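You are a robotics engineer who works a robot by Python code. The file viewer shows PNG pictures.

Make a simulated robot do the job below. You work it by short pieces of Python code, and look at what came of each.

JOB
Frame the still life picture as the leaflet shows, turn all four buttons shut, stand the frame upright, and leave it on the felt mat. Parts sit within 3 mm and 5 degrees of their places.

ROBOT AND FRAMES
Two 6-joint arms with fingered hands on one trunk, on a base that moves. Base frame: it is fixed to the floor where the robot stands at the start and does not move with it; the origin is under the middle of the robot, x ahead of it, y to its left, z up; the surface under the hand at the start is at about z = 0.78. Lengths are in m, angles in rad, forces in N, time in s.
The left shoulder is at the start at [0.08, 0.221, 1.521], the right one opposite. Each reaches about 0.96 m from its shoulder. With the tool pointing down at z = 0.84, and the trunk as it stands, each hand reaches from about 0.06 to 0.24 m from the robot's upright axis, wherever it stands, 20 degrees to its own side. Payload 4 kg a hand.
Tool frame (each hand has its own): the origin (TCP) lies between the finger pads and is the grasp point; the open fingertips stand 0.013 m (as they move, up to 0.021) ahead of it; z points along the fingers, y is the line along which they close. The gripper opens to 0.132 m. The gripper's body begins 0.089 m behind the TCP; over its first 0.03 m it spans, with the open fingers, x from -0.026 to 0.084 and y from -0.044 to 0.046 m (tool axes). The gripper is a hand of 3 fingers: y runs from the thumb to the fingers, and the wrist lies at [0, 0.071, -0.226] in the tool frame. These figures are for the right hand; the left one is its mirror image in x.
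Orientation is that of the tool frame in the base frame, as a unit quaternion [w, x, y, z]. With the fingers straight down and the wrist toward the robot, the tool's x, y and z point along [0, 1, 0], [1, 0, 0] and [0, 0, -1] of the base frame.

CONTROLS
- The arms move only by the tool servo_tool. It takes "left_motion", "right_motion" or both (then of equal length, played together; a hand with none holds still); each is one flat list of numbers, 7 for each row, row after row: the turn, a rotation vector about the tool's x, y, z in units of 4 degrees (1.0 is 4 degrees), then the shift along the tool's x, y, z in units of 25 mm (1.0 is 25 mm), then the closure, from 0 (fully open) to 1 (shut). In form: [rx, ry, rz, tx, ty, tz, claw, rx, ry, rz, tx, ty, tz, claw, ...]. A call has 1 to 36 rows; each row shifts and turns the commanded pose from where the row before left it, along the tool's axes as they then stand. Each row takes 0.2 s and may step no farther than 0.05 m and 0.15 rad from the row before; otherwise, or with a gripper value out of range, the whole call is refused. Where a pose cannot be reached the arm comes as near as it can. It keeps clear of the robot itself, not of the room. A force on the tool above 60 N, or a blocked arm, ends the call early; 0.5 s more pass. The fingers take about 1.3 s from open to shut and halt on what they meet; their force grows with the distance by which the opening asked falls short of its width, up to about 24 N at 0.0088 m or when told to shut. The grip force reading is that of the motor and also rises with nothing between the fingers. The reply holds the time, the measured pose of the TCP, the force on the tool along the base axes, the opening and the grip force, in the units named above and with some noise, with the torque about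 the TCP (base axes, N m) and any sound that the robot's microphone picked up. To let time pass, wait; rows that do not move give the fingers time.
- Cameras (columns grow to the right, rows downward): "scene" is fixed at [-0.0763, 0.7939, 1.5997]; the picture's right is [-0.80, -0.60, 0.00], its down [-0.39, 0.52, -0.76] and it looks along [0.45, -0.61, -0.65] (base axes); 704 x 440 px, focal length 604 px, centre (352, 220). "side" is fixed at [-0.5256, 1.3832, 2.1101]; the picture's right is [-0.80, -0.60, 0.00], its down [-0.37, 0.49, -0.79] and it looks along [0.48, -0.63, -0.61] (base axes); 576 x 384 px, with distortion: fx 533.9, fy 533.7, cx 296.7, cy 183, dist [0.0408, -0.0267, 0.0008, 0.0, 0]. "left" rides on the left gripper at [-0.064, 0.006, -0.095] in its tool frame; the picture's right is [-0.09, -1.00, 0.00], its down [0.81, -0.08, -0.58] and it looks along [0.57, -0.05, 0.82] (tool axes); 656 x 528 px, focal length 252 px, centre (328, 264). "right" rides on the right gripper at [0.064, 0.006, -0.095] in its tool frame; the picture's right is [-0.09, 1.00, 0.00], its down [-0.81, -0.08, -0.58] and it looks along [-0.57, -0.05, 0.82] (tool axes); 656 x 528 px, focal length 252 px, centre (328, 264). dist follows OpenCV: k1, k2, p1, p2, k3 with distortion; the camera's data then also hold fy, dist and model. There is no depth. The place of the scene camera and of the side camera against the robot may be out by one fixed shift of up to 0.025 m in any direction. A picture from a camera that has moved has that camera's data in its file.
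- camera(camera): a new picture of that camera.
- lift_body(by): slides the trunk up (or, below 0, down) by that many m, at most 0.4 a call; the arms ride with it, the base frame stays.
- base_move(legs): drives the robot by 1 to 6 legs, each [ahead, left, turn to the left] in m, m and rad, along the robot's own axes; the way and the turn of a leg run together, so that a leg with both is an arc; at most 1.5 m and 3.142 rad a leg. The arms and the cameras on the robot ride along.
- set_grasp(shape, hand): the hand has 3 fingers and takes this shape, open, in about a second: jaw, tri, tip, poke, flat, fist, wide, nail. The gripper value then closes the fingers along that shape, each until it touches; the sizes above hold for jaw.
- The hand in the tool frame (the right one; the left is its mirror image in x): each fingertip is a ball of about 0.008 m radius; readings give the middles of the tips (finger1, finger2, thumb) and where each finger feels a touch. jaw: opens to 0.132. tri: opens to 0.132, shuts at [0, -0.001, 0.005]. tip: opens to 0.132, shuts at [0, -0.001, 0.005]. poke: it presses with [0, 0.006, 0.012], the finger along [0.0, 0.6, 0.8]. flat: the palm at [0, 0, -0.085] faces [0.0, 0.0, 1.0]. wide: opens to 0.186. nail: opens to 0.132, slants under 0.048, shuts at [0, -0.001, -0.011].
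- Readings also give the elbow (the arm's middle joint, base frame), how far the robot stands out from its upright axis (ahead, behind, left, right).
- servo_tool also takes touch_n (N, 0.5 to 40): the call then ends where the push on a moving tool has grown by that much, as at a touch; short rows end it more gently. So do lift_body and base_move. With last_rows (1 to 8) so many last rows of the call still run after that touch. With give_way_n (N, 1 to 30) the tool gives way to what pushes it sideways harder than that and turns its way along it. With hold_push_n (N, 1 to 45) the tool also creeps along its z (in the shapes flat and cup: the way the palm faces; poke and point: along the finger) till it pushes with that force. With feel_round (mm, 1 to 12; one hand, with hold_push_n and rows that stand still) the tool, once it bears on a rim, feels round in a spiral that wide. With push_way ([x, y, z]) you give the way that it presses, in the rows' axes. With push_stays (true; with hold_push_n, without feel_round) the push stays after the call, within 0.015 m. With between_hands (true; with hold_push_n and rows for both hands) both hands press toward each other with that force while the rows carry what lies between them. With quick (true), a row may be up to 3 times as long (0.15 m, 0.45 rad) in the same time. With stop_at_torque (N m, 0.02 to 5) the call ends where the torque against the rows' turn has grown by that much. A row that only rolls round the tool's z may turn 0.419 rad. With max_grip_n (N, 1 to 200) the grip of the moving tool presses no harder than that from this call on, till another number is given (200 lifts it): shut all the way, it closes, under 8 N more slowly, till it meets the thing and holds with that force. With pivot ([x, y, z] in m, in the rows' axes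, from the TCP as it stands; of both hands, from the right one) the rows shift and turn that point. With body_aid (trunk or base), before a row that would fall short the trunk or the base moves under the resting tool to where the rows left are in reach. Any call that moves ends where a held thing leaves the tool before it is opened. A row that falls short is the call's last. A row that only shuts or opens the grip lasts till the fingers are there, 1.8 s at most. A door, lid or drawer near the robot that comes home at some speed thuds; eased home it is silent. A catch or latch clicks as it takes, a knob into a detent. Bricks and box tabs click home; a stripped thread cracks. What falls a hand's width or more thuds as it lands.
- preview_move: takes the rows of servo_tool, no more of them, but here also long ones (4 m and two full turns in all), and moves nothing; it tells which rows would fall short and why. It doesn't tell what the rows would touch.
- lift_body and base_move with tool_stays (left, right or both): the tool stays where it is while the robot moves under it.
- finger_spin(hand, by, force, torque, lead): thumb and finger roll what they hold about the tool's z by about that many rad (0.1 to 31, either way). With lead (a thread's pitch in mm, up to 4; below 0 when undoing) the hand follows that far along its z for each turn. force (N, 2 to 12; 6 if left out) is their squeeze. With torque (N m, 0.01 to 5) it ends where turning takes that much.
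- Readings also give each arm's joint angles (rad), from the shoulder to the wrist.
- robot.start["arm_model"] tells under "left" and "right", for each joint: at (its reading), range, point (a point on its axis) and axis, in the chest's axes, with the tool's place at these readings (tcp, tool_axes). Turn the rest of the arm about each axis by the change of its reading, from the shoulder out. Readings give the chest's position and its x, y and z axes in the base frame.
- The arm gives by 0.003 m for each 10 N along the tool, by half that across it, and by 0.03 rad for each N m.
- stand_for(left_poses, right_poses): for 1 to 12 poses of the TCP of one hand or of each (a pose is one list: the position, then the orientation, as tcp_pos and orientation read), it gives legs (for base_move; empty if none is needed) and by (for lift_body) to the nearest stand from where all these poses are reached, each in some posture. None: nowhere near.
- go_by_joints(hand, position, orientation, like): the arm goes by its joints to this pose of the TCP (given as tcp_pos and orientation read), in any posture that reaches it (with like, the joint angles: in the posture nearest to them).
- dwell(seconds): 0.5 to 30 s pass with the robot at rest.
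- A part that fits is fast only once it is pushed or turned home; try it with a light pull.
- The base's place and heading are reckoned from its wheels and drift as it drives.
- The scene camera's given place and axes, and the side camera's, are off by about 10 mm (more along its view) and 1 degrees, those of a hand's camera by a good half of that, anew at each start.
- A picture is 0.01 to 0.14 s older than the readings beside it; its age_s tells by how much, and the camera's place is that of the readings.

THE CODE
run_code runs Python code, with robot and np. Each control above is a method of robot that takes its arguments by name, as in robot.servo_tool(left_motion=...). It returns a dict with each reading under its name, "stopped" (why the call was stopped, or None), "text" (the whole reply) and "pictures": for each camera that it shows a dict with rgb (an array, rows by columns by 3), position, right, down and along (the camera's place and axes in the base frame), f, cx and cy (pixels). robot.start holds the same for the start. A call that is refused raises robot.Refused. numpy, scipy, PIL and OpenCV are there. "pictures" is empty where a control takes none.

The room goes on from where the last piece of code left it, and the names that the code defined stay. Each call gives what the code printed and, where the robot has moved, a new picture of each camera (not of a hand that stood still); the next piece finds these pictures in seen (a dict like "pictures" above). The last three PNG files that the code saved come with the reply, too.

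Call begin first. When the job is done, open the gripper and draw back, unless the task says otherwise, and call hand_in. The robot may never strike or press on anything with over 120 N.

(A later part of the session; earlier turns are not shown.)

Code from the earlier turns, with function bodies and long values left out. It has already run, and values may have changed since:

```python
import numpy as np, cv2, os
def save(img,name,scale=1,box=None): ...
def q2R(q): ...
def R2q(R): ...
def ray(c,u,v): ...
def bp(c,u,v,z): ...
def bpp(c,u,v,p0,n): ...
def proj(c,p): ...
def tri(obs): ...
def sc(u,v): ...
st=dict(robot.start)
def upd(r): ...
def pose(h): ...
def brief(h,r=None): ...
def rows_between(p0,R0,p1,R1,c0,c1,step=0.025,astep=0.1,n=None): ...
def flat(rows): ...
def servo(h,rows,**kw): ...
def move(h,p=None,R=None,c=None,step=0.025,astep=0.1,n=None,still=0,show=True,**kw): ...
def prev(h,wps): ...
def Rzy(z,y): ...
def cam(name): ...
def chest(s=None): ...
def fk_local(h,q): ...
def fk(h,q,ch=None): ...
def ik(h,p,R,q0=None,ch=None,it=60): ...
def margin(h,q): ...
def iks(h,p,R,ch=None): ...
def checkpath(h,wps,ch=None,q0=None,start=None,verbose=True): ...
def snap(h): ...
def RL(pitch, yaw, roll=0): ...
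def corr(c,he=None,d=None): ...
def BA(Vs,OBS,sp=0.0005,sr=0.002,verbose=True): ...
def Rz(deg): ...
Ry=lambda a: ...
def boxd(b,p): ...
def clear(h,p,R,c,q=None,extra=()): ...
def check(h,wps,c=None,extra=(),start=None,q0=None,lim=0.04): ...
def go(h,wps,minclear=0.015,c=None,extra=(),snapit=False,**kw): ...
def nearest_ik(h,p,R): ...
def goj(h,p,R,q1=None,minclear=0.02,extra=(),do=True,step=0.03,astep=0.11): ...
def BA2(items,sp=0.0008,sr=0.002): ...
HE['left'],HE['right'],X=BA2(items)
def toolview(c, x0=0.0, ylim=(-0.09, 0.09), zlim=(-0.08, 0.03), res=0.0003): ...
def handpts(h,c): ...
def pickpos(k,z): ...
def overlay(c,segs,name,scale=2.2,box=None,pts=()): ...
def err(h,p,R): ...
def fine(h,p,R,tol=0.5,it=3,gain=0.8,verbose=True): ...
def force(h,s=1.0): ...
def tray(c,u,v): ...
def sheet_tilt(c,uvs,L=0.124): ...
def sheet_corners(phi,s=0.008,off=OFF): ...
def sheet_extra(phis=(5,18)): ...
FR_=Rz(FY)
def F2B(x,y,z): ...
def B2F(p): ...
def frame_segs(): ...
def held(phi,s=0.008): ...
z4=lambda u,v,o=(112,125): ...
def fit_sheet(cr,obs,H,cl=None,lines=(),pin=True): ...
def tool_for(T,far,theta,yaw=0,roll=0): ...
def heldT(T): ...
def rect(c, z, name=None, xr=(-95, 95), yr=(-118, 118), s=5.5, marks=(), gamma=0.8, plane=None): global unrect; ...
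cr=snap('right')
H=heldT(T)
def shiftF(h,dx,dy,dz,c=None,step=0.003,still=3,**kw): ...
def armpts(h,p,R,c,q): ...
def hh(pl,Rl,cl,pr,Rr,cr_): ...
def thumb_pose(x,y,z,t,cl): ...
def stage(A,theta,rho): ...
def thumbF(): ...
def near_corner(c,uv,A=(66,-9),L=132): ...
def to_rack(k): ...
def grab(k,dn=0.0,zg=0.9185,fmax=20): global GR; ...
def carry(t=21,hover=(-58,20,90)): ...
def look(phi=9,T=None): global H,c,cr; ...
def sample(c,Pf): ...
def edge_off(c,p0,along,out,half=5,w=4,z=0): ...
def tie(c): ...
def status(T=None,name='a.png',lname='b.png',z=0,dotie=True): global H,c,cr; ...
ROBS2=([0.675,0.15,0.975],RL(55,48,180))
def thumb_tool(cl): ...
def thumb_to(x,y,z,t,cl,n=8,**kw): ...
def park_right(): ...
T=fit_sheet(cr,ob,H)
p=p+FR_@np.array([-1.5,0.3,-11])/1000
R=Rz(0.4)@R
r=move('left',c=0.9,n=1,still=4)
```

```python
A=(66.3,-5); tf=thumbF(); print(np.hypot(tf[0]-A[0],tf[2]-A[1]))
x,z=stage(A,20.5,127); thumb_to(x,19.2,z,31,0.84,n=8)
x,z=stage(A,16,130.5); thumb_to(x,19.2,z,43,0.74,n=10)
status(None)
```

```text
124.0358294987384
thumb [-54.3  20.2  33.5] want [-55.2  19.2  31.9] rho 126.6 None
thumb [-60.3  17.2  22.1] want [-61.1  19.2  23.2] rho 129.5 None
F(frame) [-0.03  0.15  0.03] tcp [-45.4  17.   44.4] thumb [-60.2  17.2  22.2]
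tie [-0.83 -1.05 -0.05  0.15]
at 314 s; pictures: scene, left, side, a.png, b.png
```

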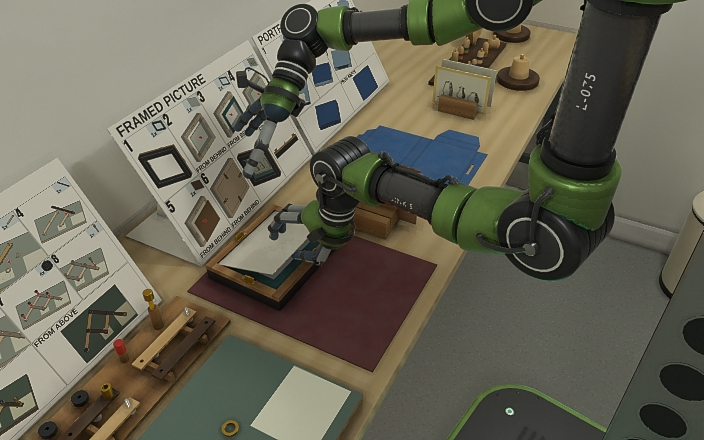

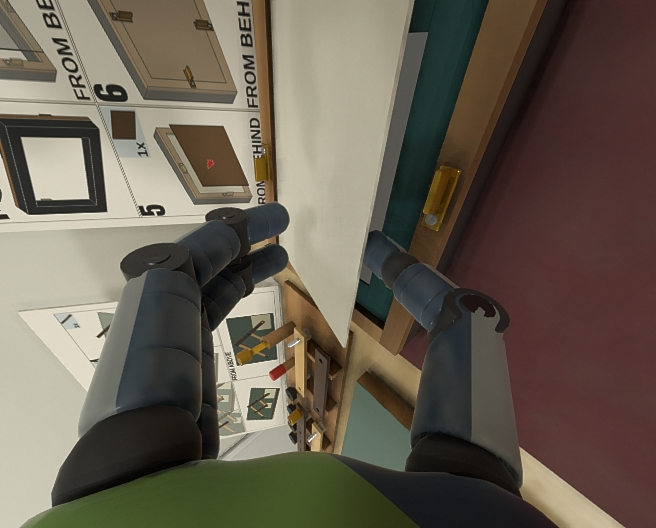

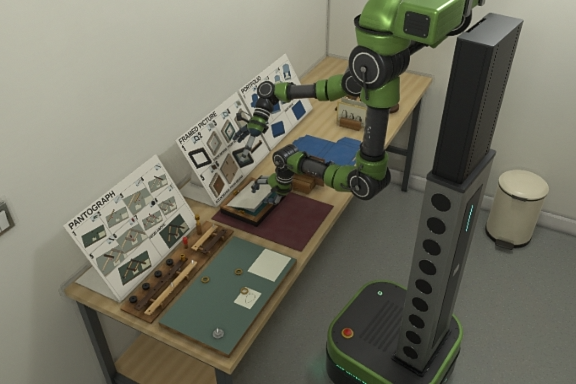

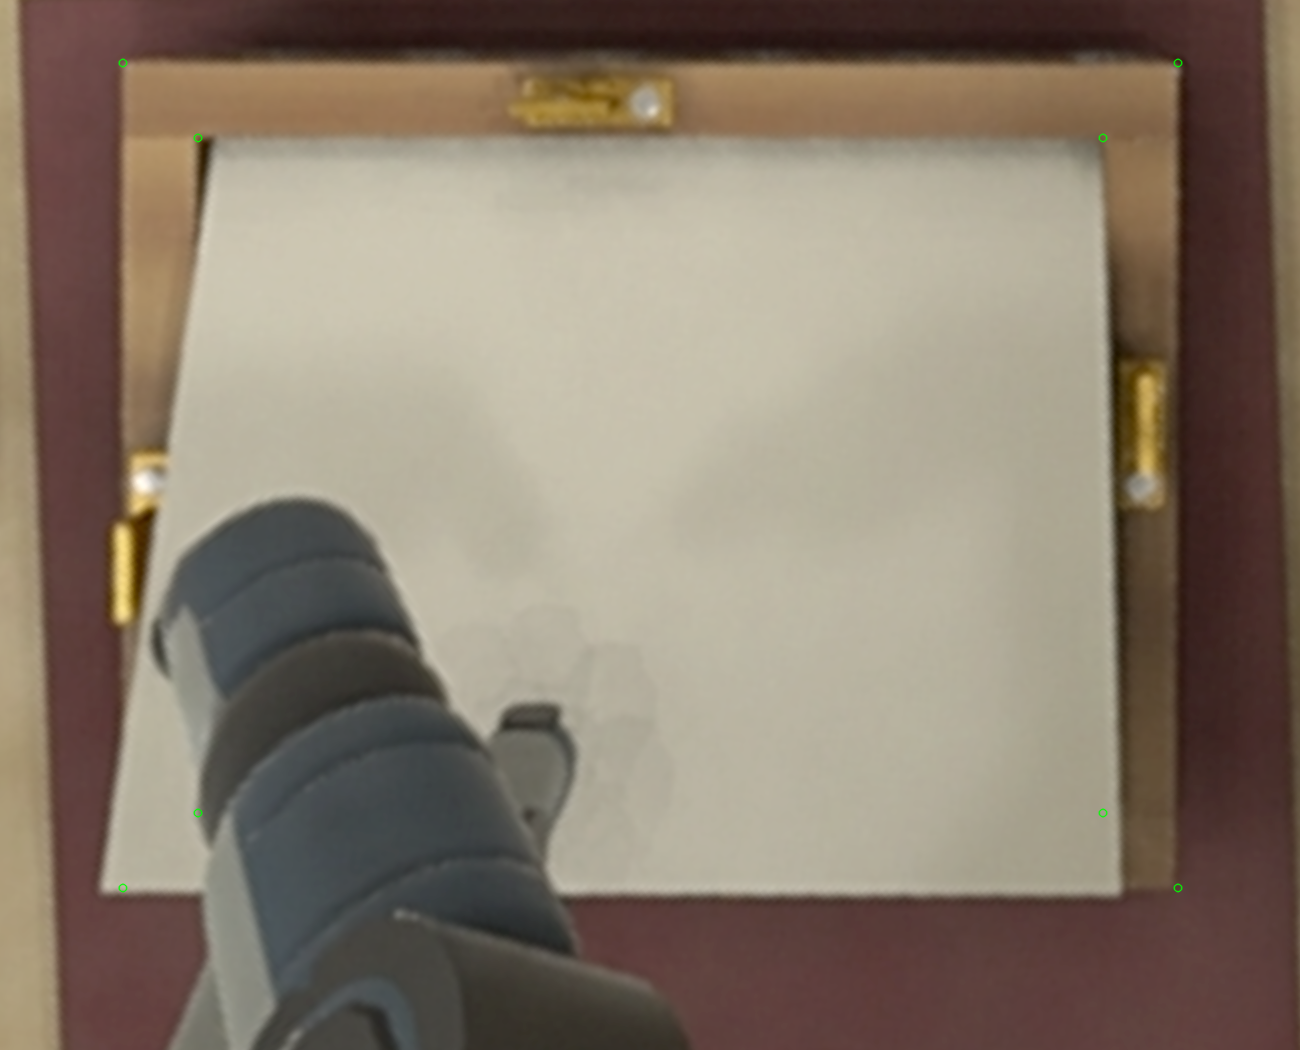

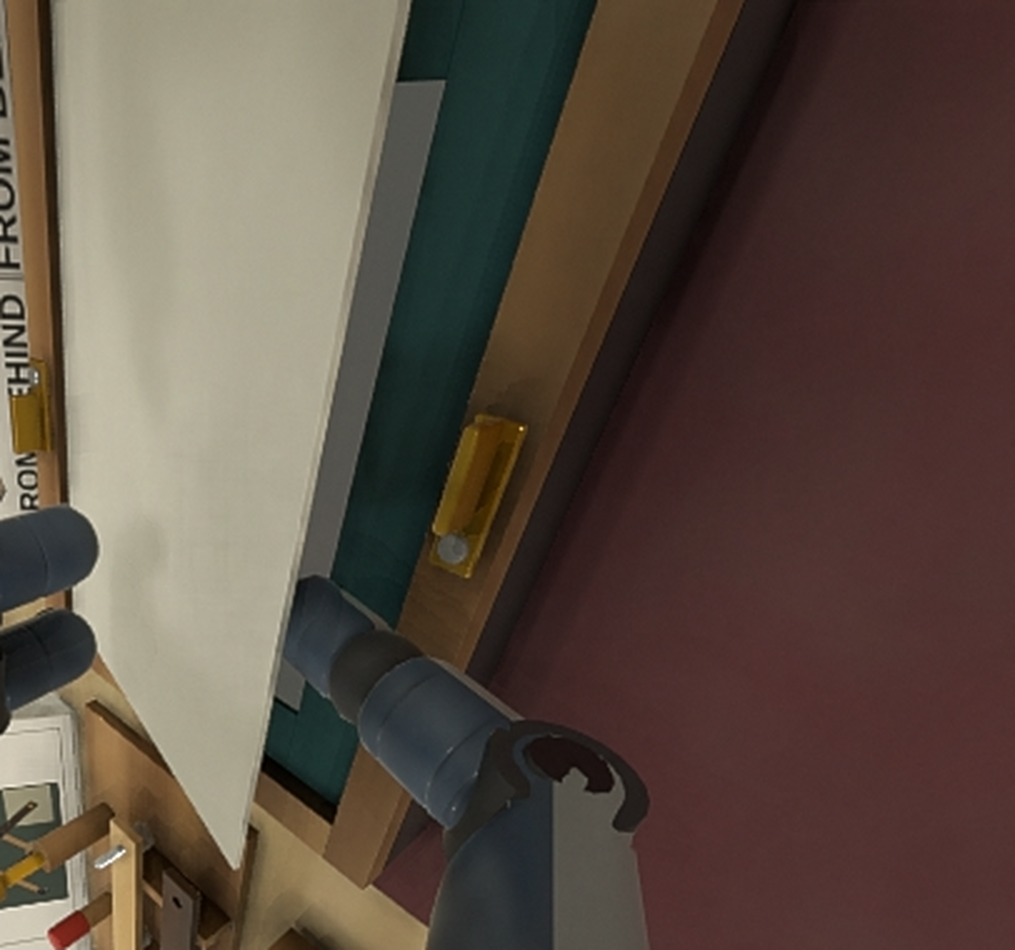

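```python
thumb_to(-67,18.7,12,60,0.55,n=12)
status(None,lname=None)
```

```text
thumb [-66.2  17.1  12.2] want [-67.   18.7  12. ] rho 133.6 None
F(frame) [-0.06  0.04 -0.39] tcp [-35.5  17.8  36.1] thumb [-66.1  17.1  12.3]
tie [-0.78 -1.07  0.04  0.1 ]
at 318 s; pictures: scene, left, side, a.png
```

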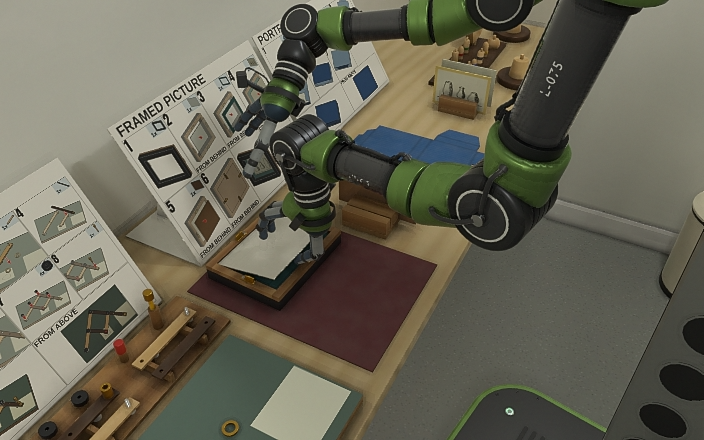

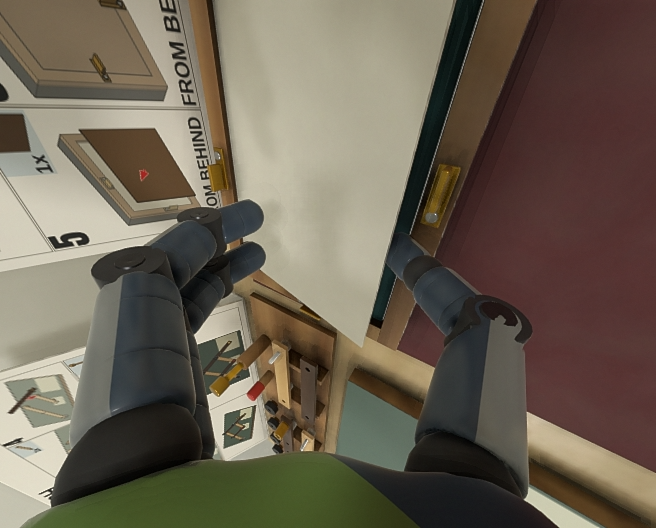

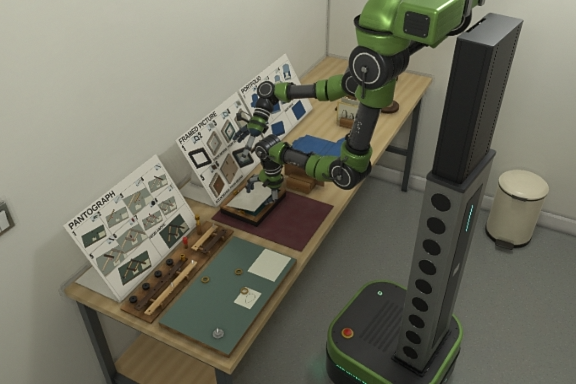

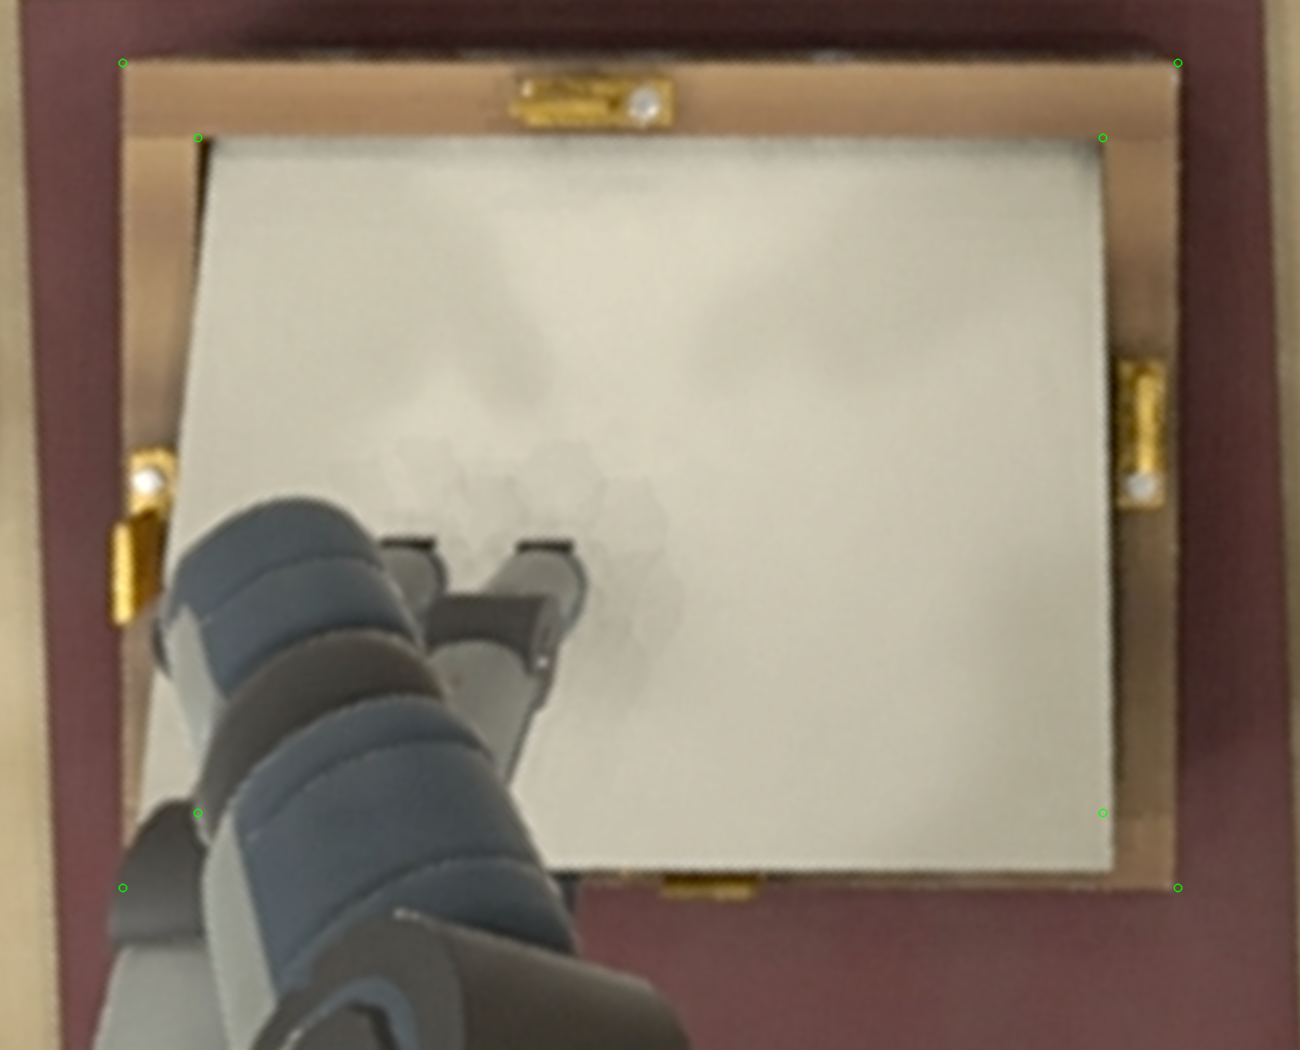

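```python
r=shiftF('left',-13,0.8,-0.5,step=0.001); print(thumbF())
status(None)
```

```text
[-77.8193  20.4317   9.9625]
F(frame) [-0.18  0.23  0.03] tcp [-47.4  21.2  33.8] thumb [-77.9  20.4  10. ]
tie [-0.84 -1.13  0.01  0.  ]
at 322 s; pictures: scene, left, side, a.png, b.png
```

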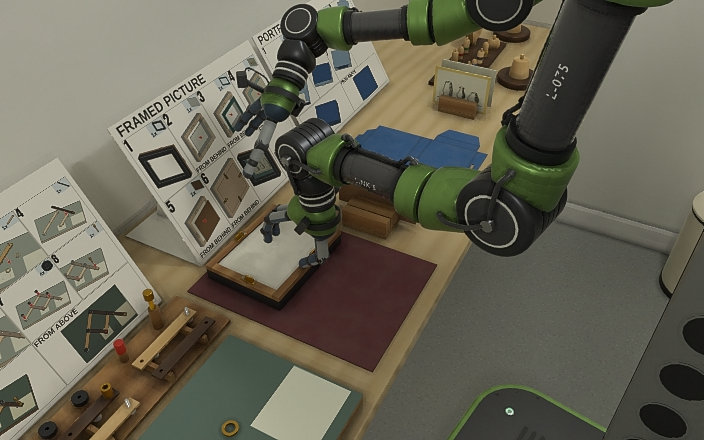

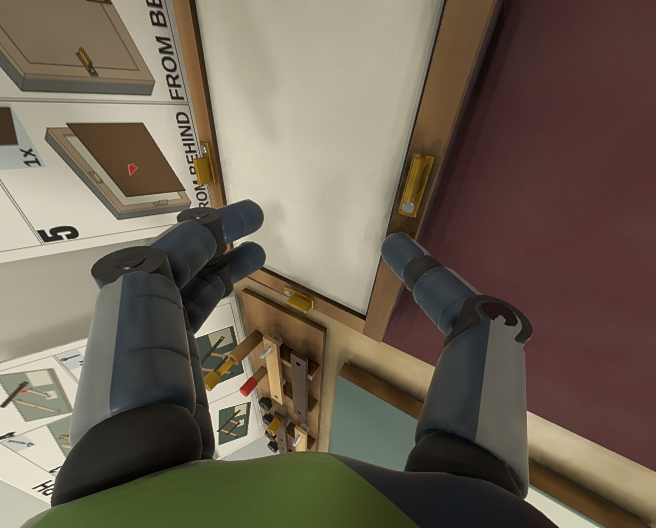

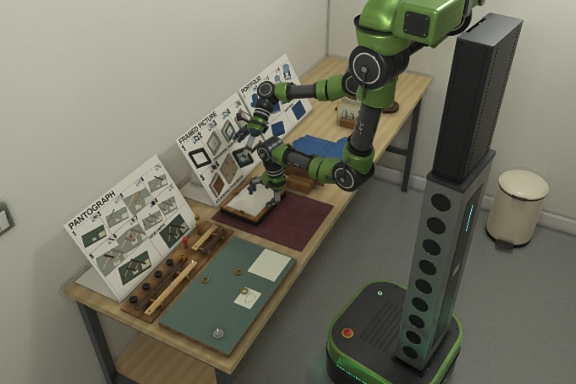

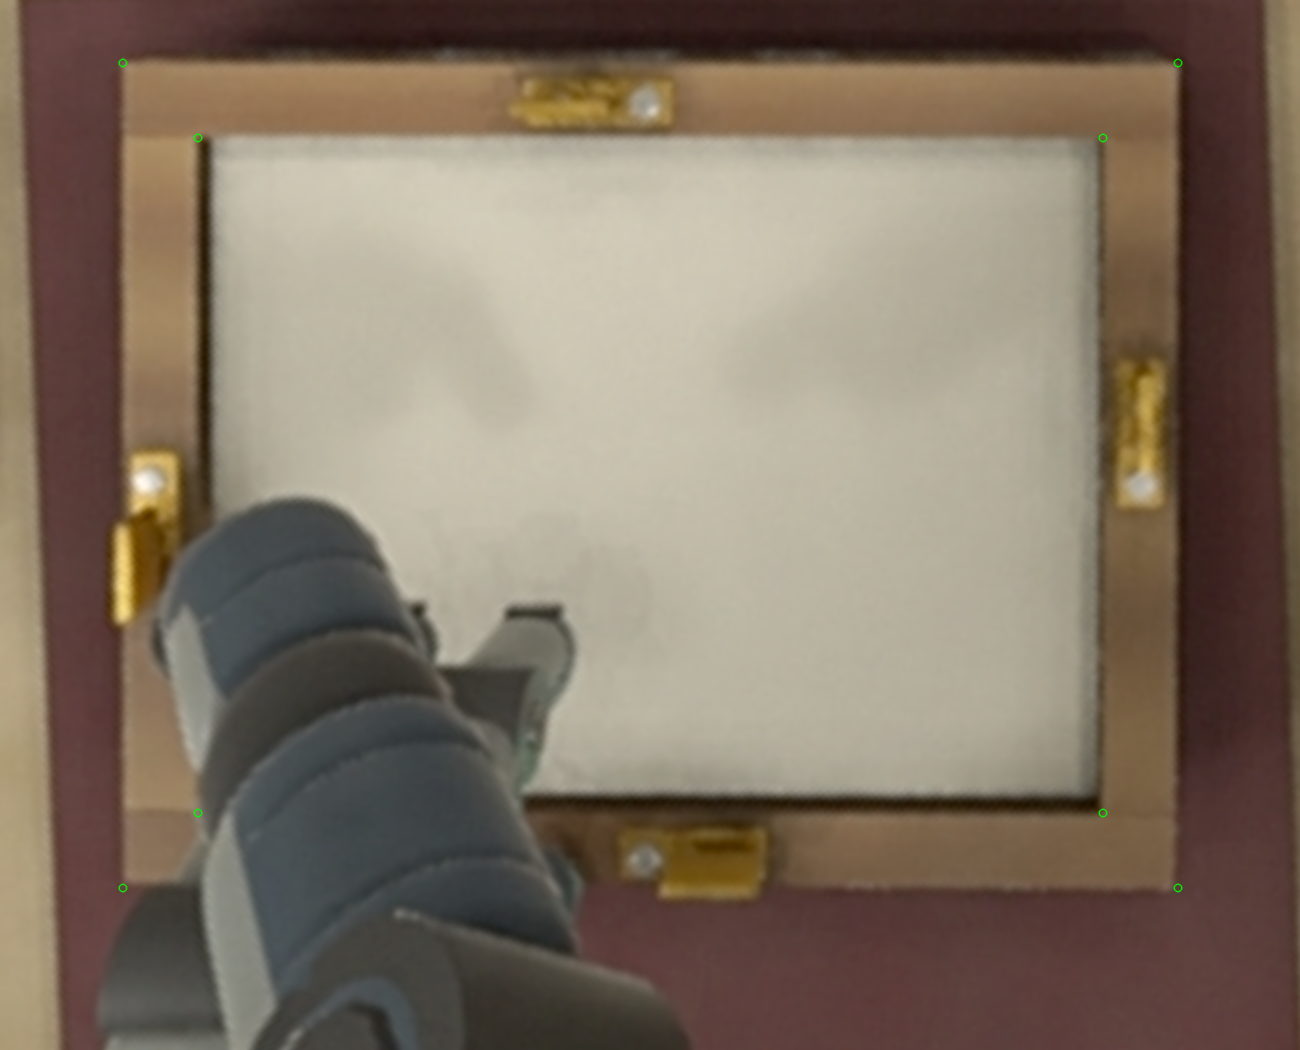

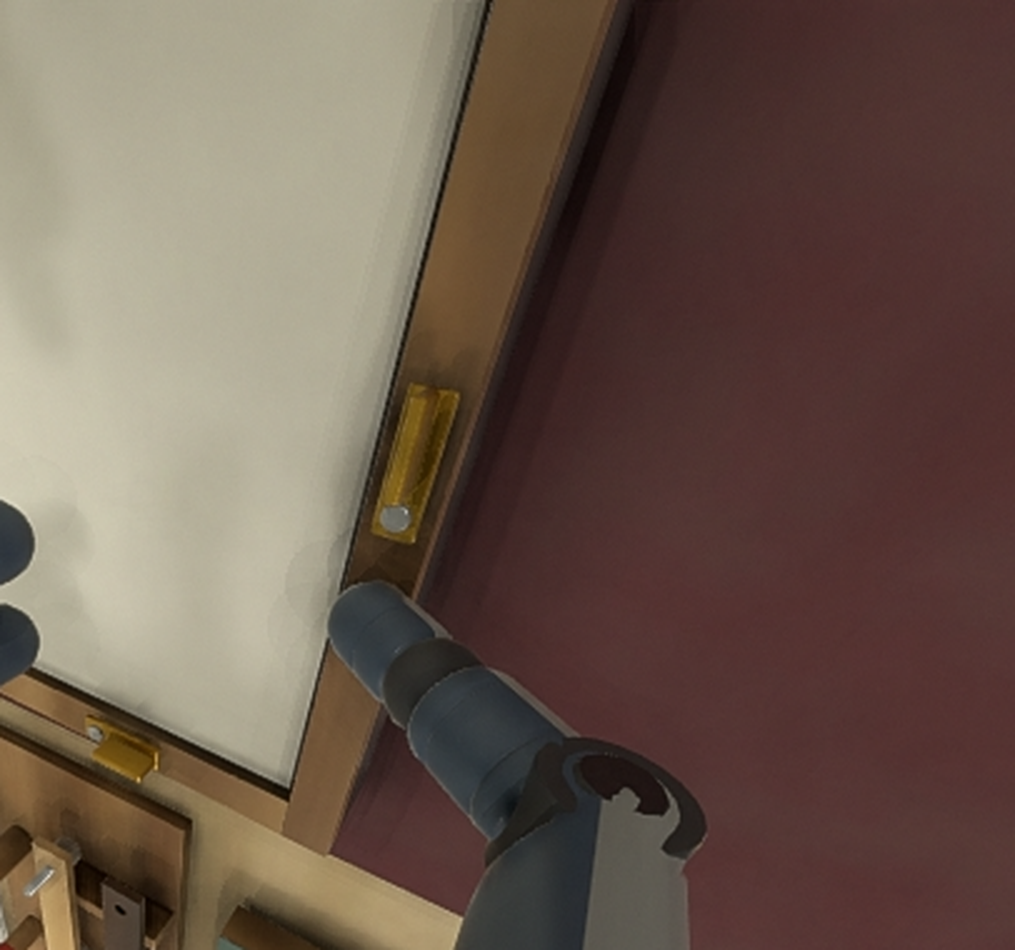

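```python
r=shiftF('left',-15,0,40,step=0.01,still=0)
park_right()
if to_rack('b'):
    c=snap('left'); overlay(c,[(X[k+'F'],X[k+'N']) for k in 'b'],'a.png',2.5,(150,60,500,400),pts=[pickpos('b',0.9245)]); print(st['left_fingertips'])
```

```text
to [ 0.64 -0.04  1.06] q [-0.09  0.32  1.54  0.89 -1.71  0.92] mg 0.30 err 0.0000 jump 0.11 
to [ 0.58 -0.34  1.05] q [ 0.51  0.09  1.79  0.85 -1.77  0.56] mg 0.24 err 0.0000 jump 0.03 
right p [ 0.6389 -0.0381  1.0617] z [ 0.508  0.353 -0.786] y [ 0.625 -0.778  0.054] F [0.3, 0.2, 0.2] T [0.0, -0.02, 0.01] gap 0.1317 grip 0.0 stop None
right p [ 0.5812 -0.3412  1.0476] z [ 0.74   0.067 -0.67 ] y [ 0.311 -0.916  0.252] F [0.0, 0.2, 0.2] T [-0.05, 0.03, 0.01] gap 0.1317 grip 0.0 stop None
to [0.48 0.17 0.99] q [-0.04 -0.19  2.04  0.45 -1.68  0.91] mg 0.21 err 0.0000 jump 0.08 
to [ 0.4832 -0.0353  0.99  ] q [-0.44  0.16  1.7   0.56 -1.43  2.23] mg 0.34 err 0.0000 jump 0.12 
to [ 0.4832 -0.0353  0.955 ] q [-0.44  0.14  1.61  0.57 -1.35  2.17] mg 0.62 err 0.0000 jump 0.05 rack:0.016(tip)
left p [0.4809 0.1675 0.9901] z [ 0.565  0.075 -0.822] y [0.478 0.782 0.4  ] F [0.1, -0.1, 0.2] T [0.02, 0.01, -0.02] gap 0.0125 grip 0.0 stop None
left p [ 0.4842 -0.0344  0.9889] z [ 0.003  0.008 -1.   ] y [-0.171  0.985  0.008] F [-0.3, 0.4, -0.1] T [-0.01, 0.03, 0.03] gap 0.0125 grip 0.1 stop None
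left p [ 0.4828 -0.0354  0.9554] z [-0.004 -0.004 -1.   ] y [-0.169  0.986 -0.004] F [0.0, 0.5, -0.6] T [-0.02, 0.01, -0.02] gap 0.0125 grip 0.1 stop None
  fine [-1.52  0.26 -1.1 ] [ 0.13 -0.22 -0.06]
  fine [ 0.08 -0.34  1.  ] [-0.25  0.21 -0.06]
[[-0.0119, 0.014, 0.005], [0.0119, 0.0141, 0.0048], [-0.0003, -0.014, 0.0041]]
at 342 s; pictures: scene, right, left, side, a.png
```

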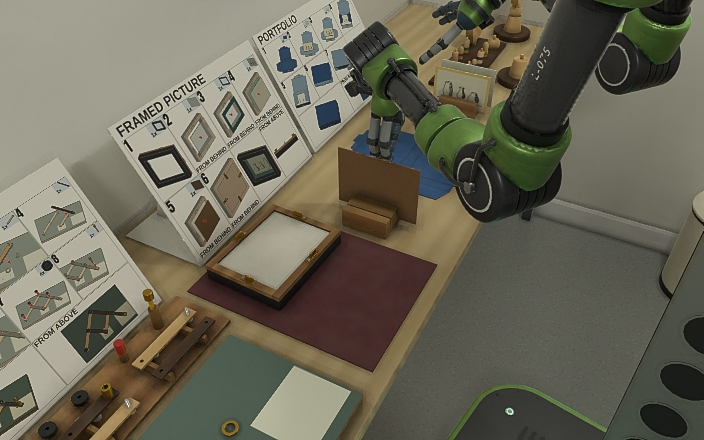

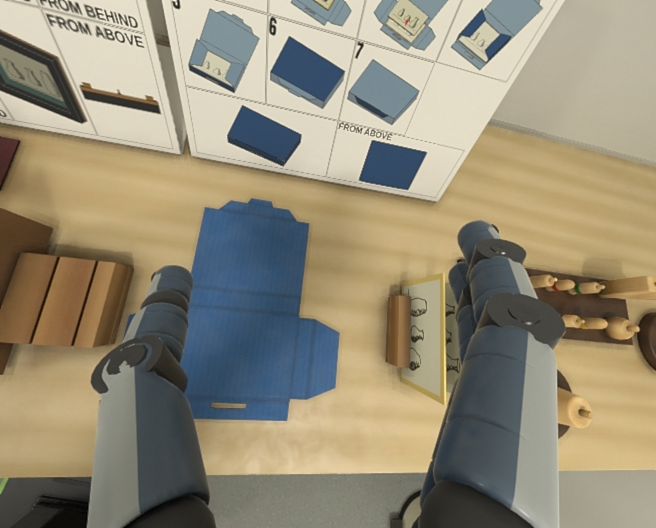

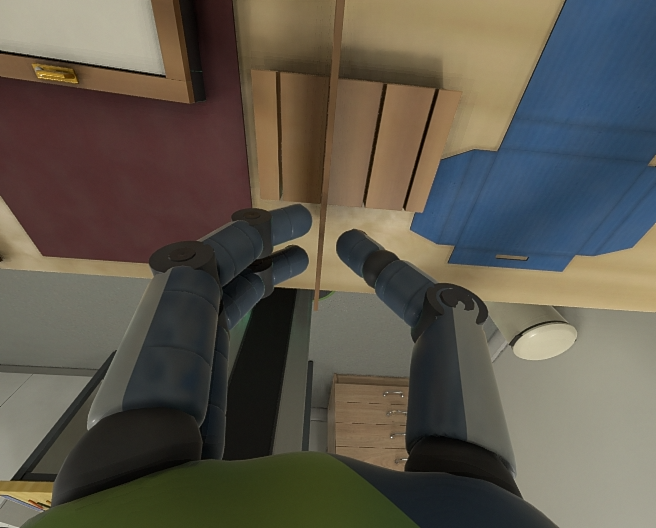

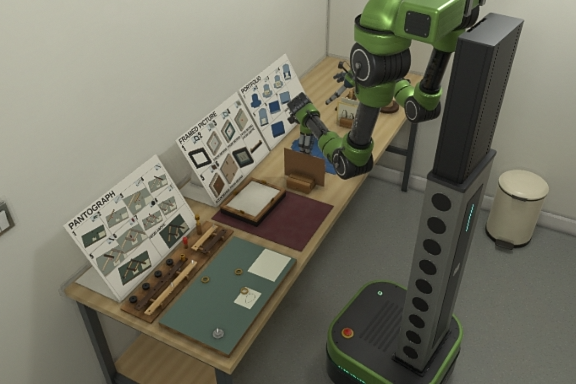

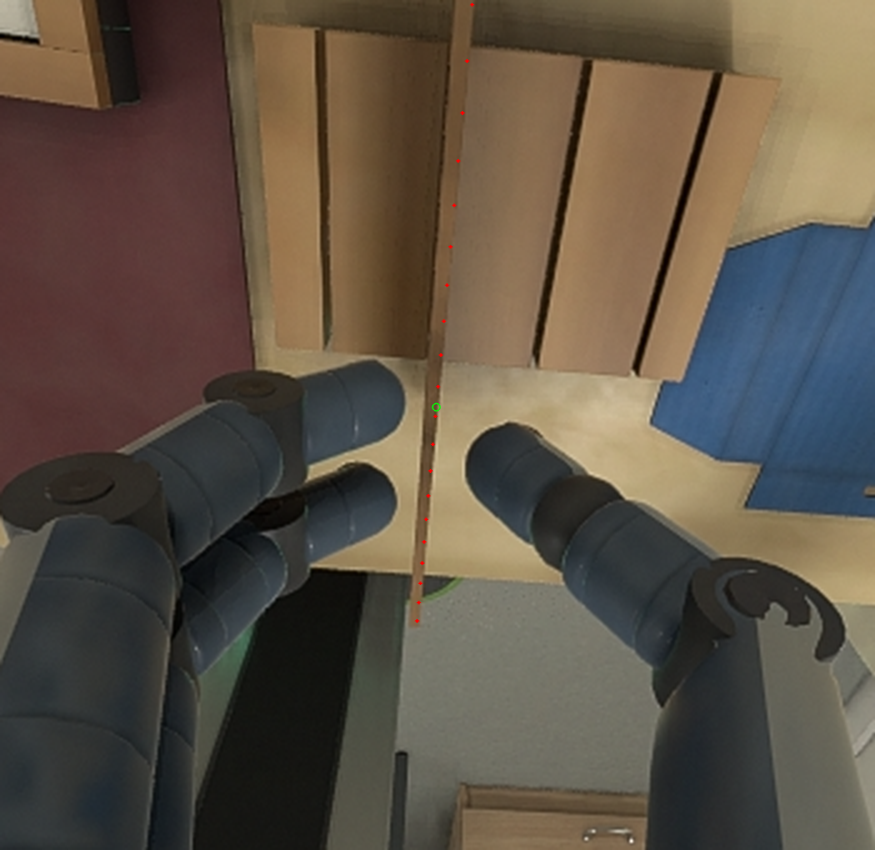

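```python
if grab('b',0.0005,zg=0.9187):
    if st['left_finger_gap']>0.002 and carry(hover=(-58,20,95)): look(12)
```

```text
fine [-0.63  0.47 -0.4 ] [ 0.11  0.01 -0.06]
  fine [ 1.17  0.07 -0.2 ] [ 0.11  0.01 -0.06]
  fine [ 0.17 -0.53  0.9 ] [-0.19 -0.48  0.06]
left p [ 0.4833 -0.0352  0.9195] z [ 0.006 -0.001 -1.   ] y [-0.169  0.986 -0.003] F [-0.9, 1.0, 0.1] T [0.05, 0.01, 0.02] gap 0.0075 grip 19.8 stop None
[[-0.0125, 0.0072, 0.0028], [0.0121, 0.0076, 0.0034], [0.0003, -0.0076, 0.0007]] [[-0.0123, 0.0024, 0.0035], [0.0119, 0.0017, 0.0032], [0.0002, -0.001, 0.0007]]
left p [ 0.4831 -0.0346  0.98  ] z [ 0.006 -0.003 -1.   ] y [-0.169  0.986 -0.004] F [-0.3, 0.0, 0.2] T [0.02, 0.01, 0.02] gap 0.0075 grip 19.7 stop None
[-0.34 -0.14 -0.38]
to [0.47  0.1   1.085] q [-0.22 -0.04  2.2   0.56 -1.84  1.53] mg 0.16 err 0.0000 jump 0.11 rack:0.023(sheet)
to [0.48 0.2  1.  ] q [-0.06 -0.34  2.1   0.16 -1.44  0.44] mg 0.17 err 0.0000 jump 0.10 
to [0.5144 0.2096 0.9115] q [-0.14 -0.3   1.71 -0.16 -0.92  0.34] mg 0.52 err 0.0000 jump 0.09 frame:0.018(sheet)
left p [0.4691 0.101  1.0854] z [ 0.41   0.069 -0.909] y [0.311 0.927 0.211] F [-0.6, 0.7, -0.3] T [0.0, 0.01, 0.0] gap 0.0076 grip 19.8 stop None
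left p [0.4806 0.2027 1.0001] z [ 0.813  0.104 -0.574] y [0.491 0.409 0.769] F [0.5, -0.2, -1.3] T [-0.02, 0.05, -0.01] gap 0.0064 grip 20.0 stop None
left p [0.5145 0.2081 0.9106] z [ 0.926  0.118 -0.359] y [0.356 0.044 0.933] F [-0.7, 0.8, 0.2] T [-0.01, 0.02, -0.01] gap 0.0063 grip 20.2 stop None
to [ 0.63 -0.05  1.06] q [-0.1   0.28  1.61  0.83 -1.7   0.93] mg 0.24 err 0.0000 jump 0.04 
to [0.635 0.1   1.01 ] q [-0.35  0.43  1.24  0.86 -1.44  0.98] mg 0.33 err 0.0000 jump 0.05 
to [0.625 0.185 0.965] q [-0.49  0.55  0.92  0.89 -1.23  0.89] mg 0.60 err 0.0000 jump 0.07 
right p [ 0.6275 -0.0492  1.0611] z [ 0.537  0.303 -0.787] y [ 0.611 -0.783  0.115] F [-0.6, -0.1, -0.3] T [0.0, 0.0, -0.03] gap 0.1317 grip 0.0 stop None
right p [0.6367 0.1    1.0091] z [ 0.439  0.369 -0.819] y [ 0.64  -0.768 -0.004] F [0.0, -0.3, -0.3] T [0.0, 0.0, 0.0] gap 0.1317 grip 0.1 stop None
right p [0.625  0.1851 0.9649] z [ 0.429  0.383 -0.818] y [ 0.672 -0.741  0.006] F [-0.4, 0.7, 0.3] T [-0.01, 0.01, 0.01] gap 0.1317 grip 0.1 stop None
{'NL': array([-60.5,  88.1,  99.8]), 'NR': array([-61.1, -89.9,  99.9]), 'FL': array([50.1, 87.6, 27.6]), 'FR': array([ 49.4, -90.4,  27.7])}
at 369 s; pictures: scene, right, left, side, a.png, b.png
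```

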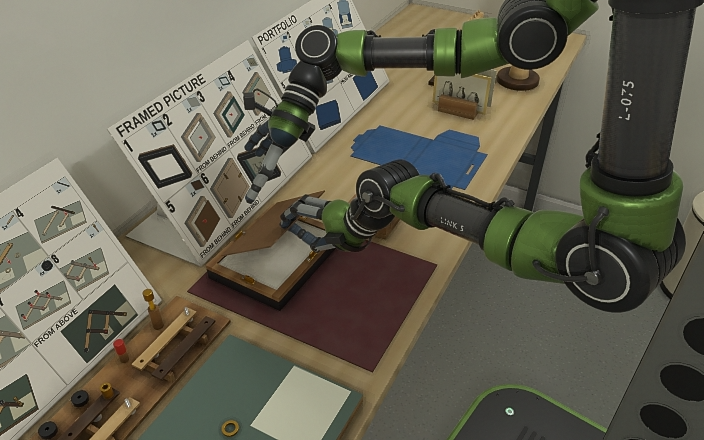

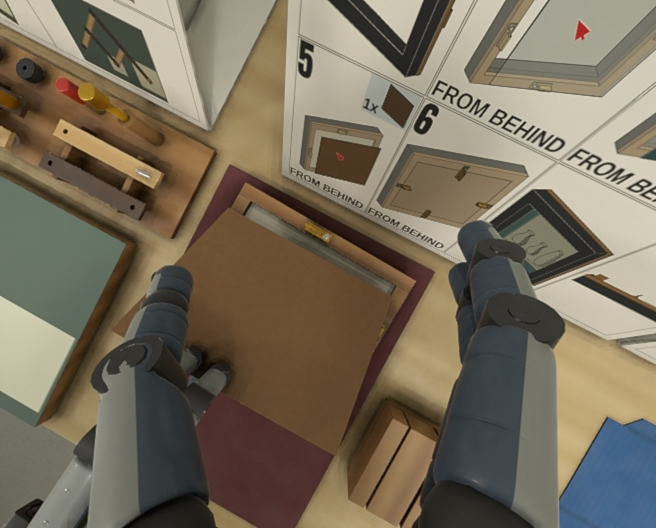

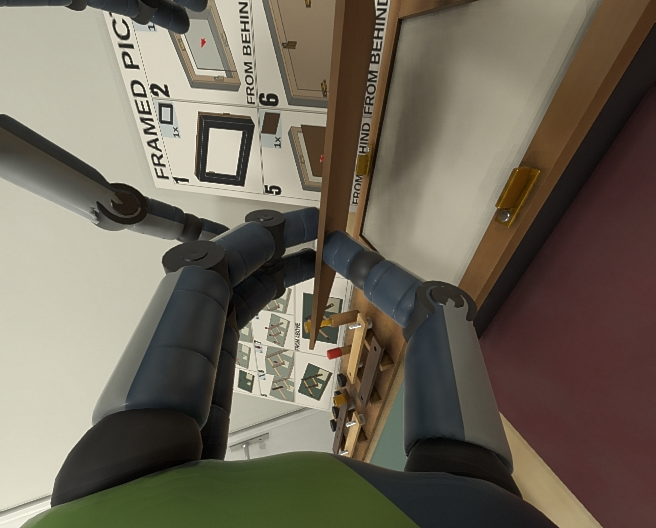

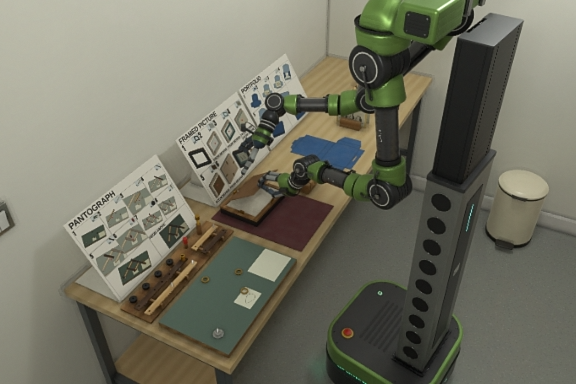

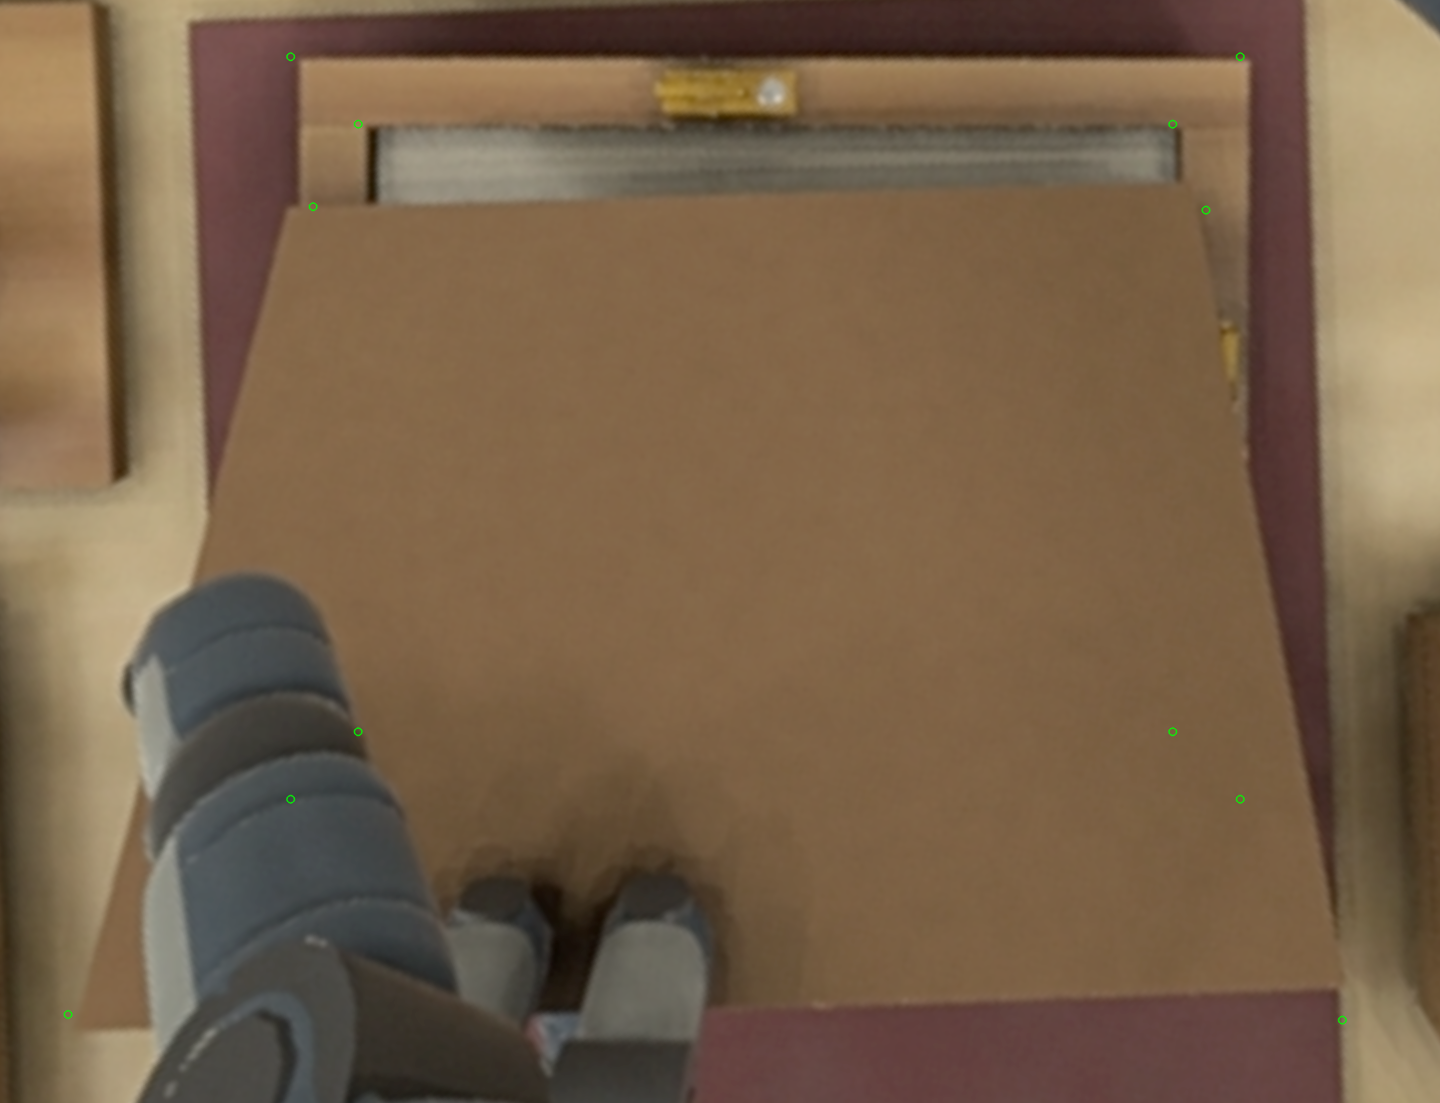

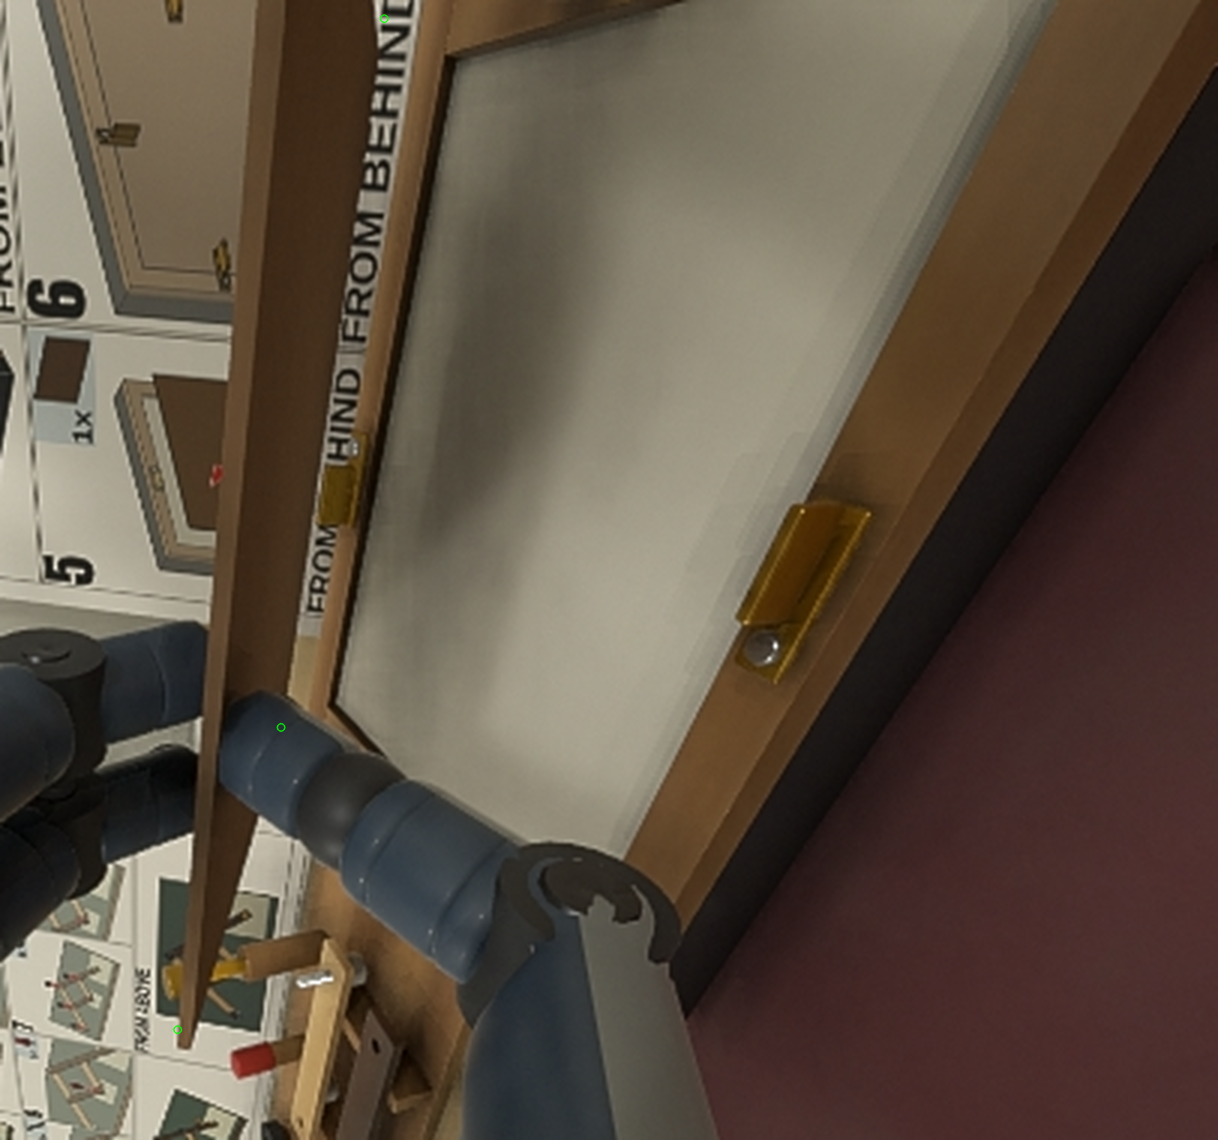

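```python
ob={k:unrect(*v) for k,v in dict(FL=(288,208),FR=(1196,182),NL=(72,1032),NR=(1344,988)).items()}
tie(cr)
T=fit_sheet(cr,ob,H)
p,R=tool_for(T,(59,0,7),30); print(B2F(p),R[:,2])
move('left',p,R,step=0.006,astep=0.04,still=3,touch_n=3); fine('left',p,R,tol=0.8,it=1)
status(T,lname=None)
```

```text
tie [-0.35 -0.5  -2.04  1.95]
res [ 0.2 -0.7 -1.5 -0.7  0.5 -0.1  0.4  1.1  0.3]
{'FL': array([50.5, 93. , 30.8]), 'FR': array([ 55.3, -85.5,  29.2]), 'NL': array([-62.5,  89.4,  99.7]), 'NR': array([-57.7, -89.1,  98.1])}
yaw,pitch,roll [ 1.84 31.35  0.59] pinch in sheet [-58.7  18.7   0.3]
[-51.0897  18.7991  69.8381] [ 0.9367  0.0904 -0.3382]
left p [0.5211 0.2067 0.8852] z [ 0.936  0.093 -0.34 ] y [0.337 0.049 0.94 ] F [-0.9, 0.3, -1.2] T [0.02, 0.03, 0.01] gap 0.0073 grip 20.0 stop None
  fine [-0.42  1.03  0.56] [-0.04 -0.38  0.34]
F(frame) [-0.09  0.18 -0.89] tcp [-51.4  19.8  70.4] thumb [-52.8  19.2  63.4]
tie [-0.36 -0.46 -2.    1.89]
{'FL': array([58.7, 90.8,  8.2]), 'FR': array([ 59.7, -87.8,   8.5]), 'NL': array([-56.4,  90.2,  73.6]), 'NR': array([-55.3, -88.3,  73.9])}
at 374 s; pictures: scene, left, side, a.png
```

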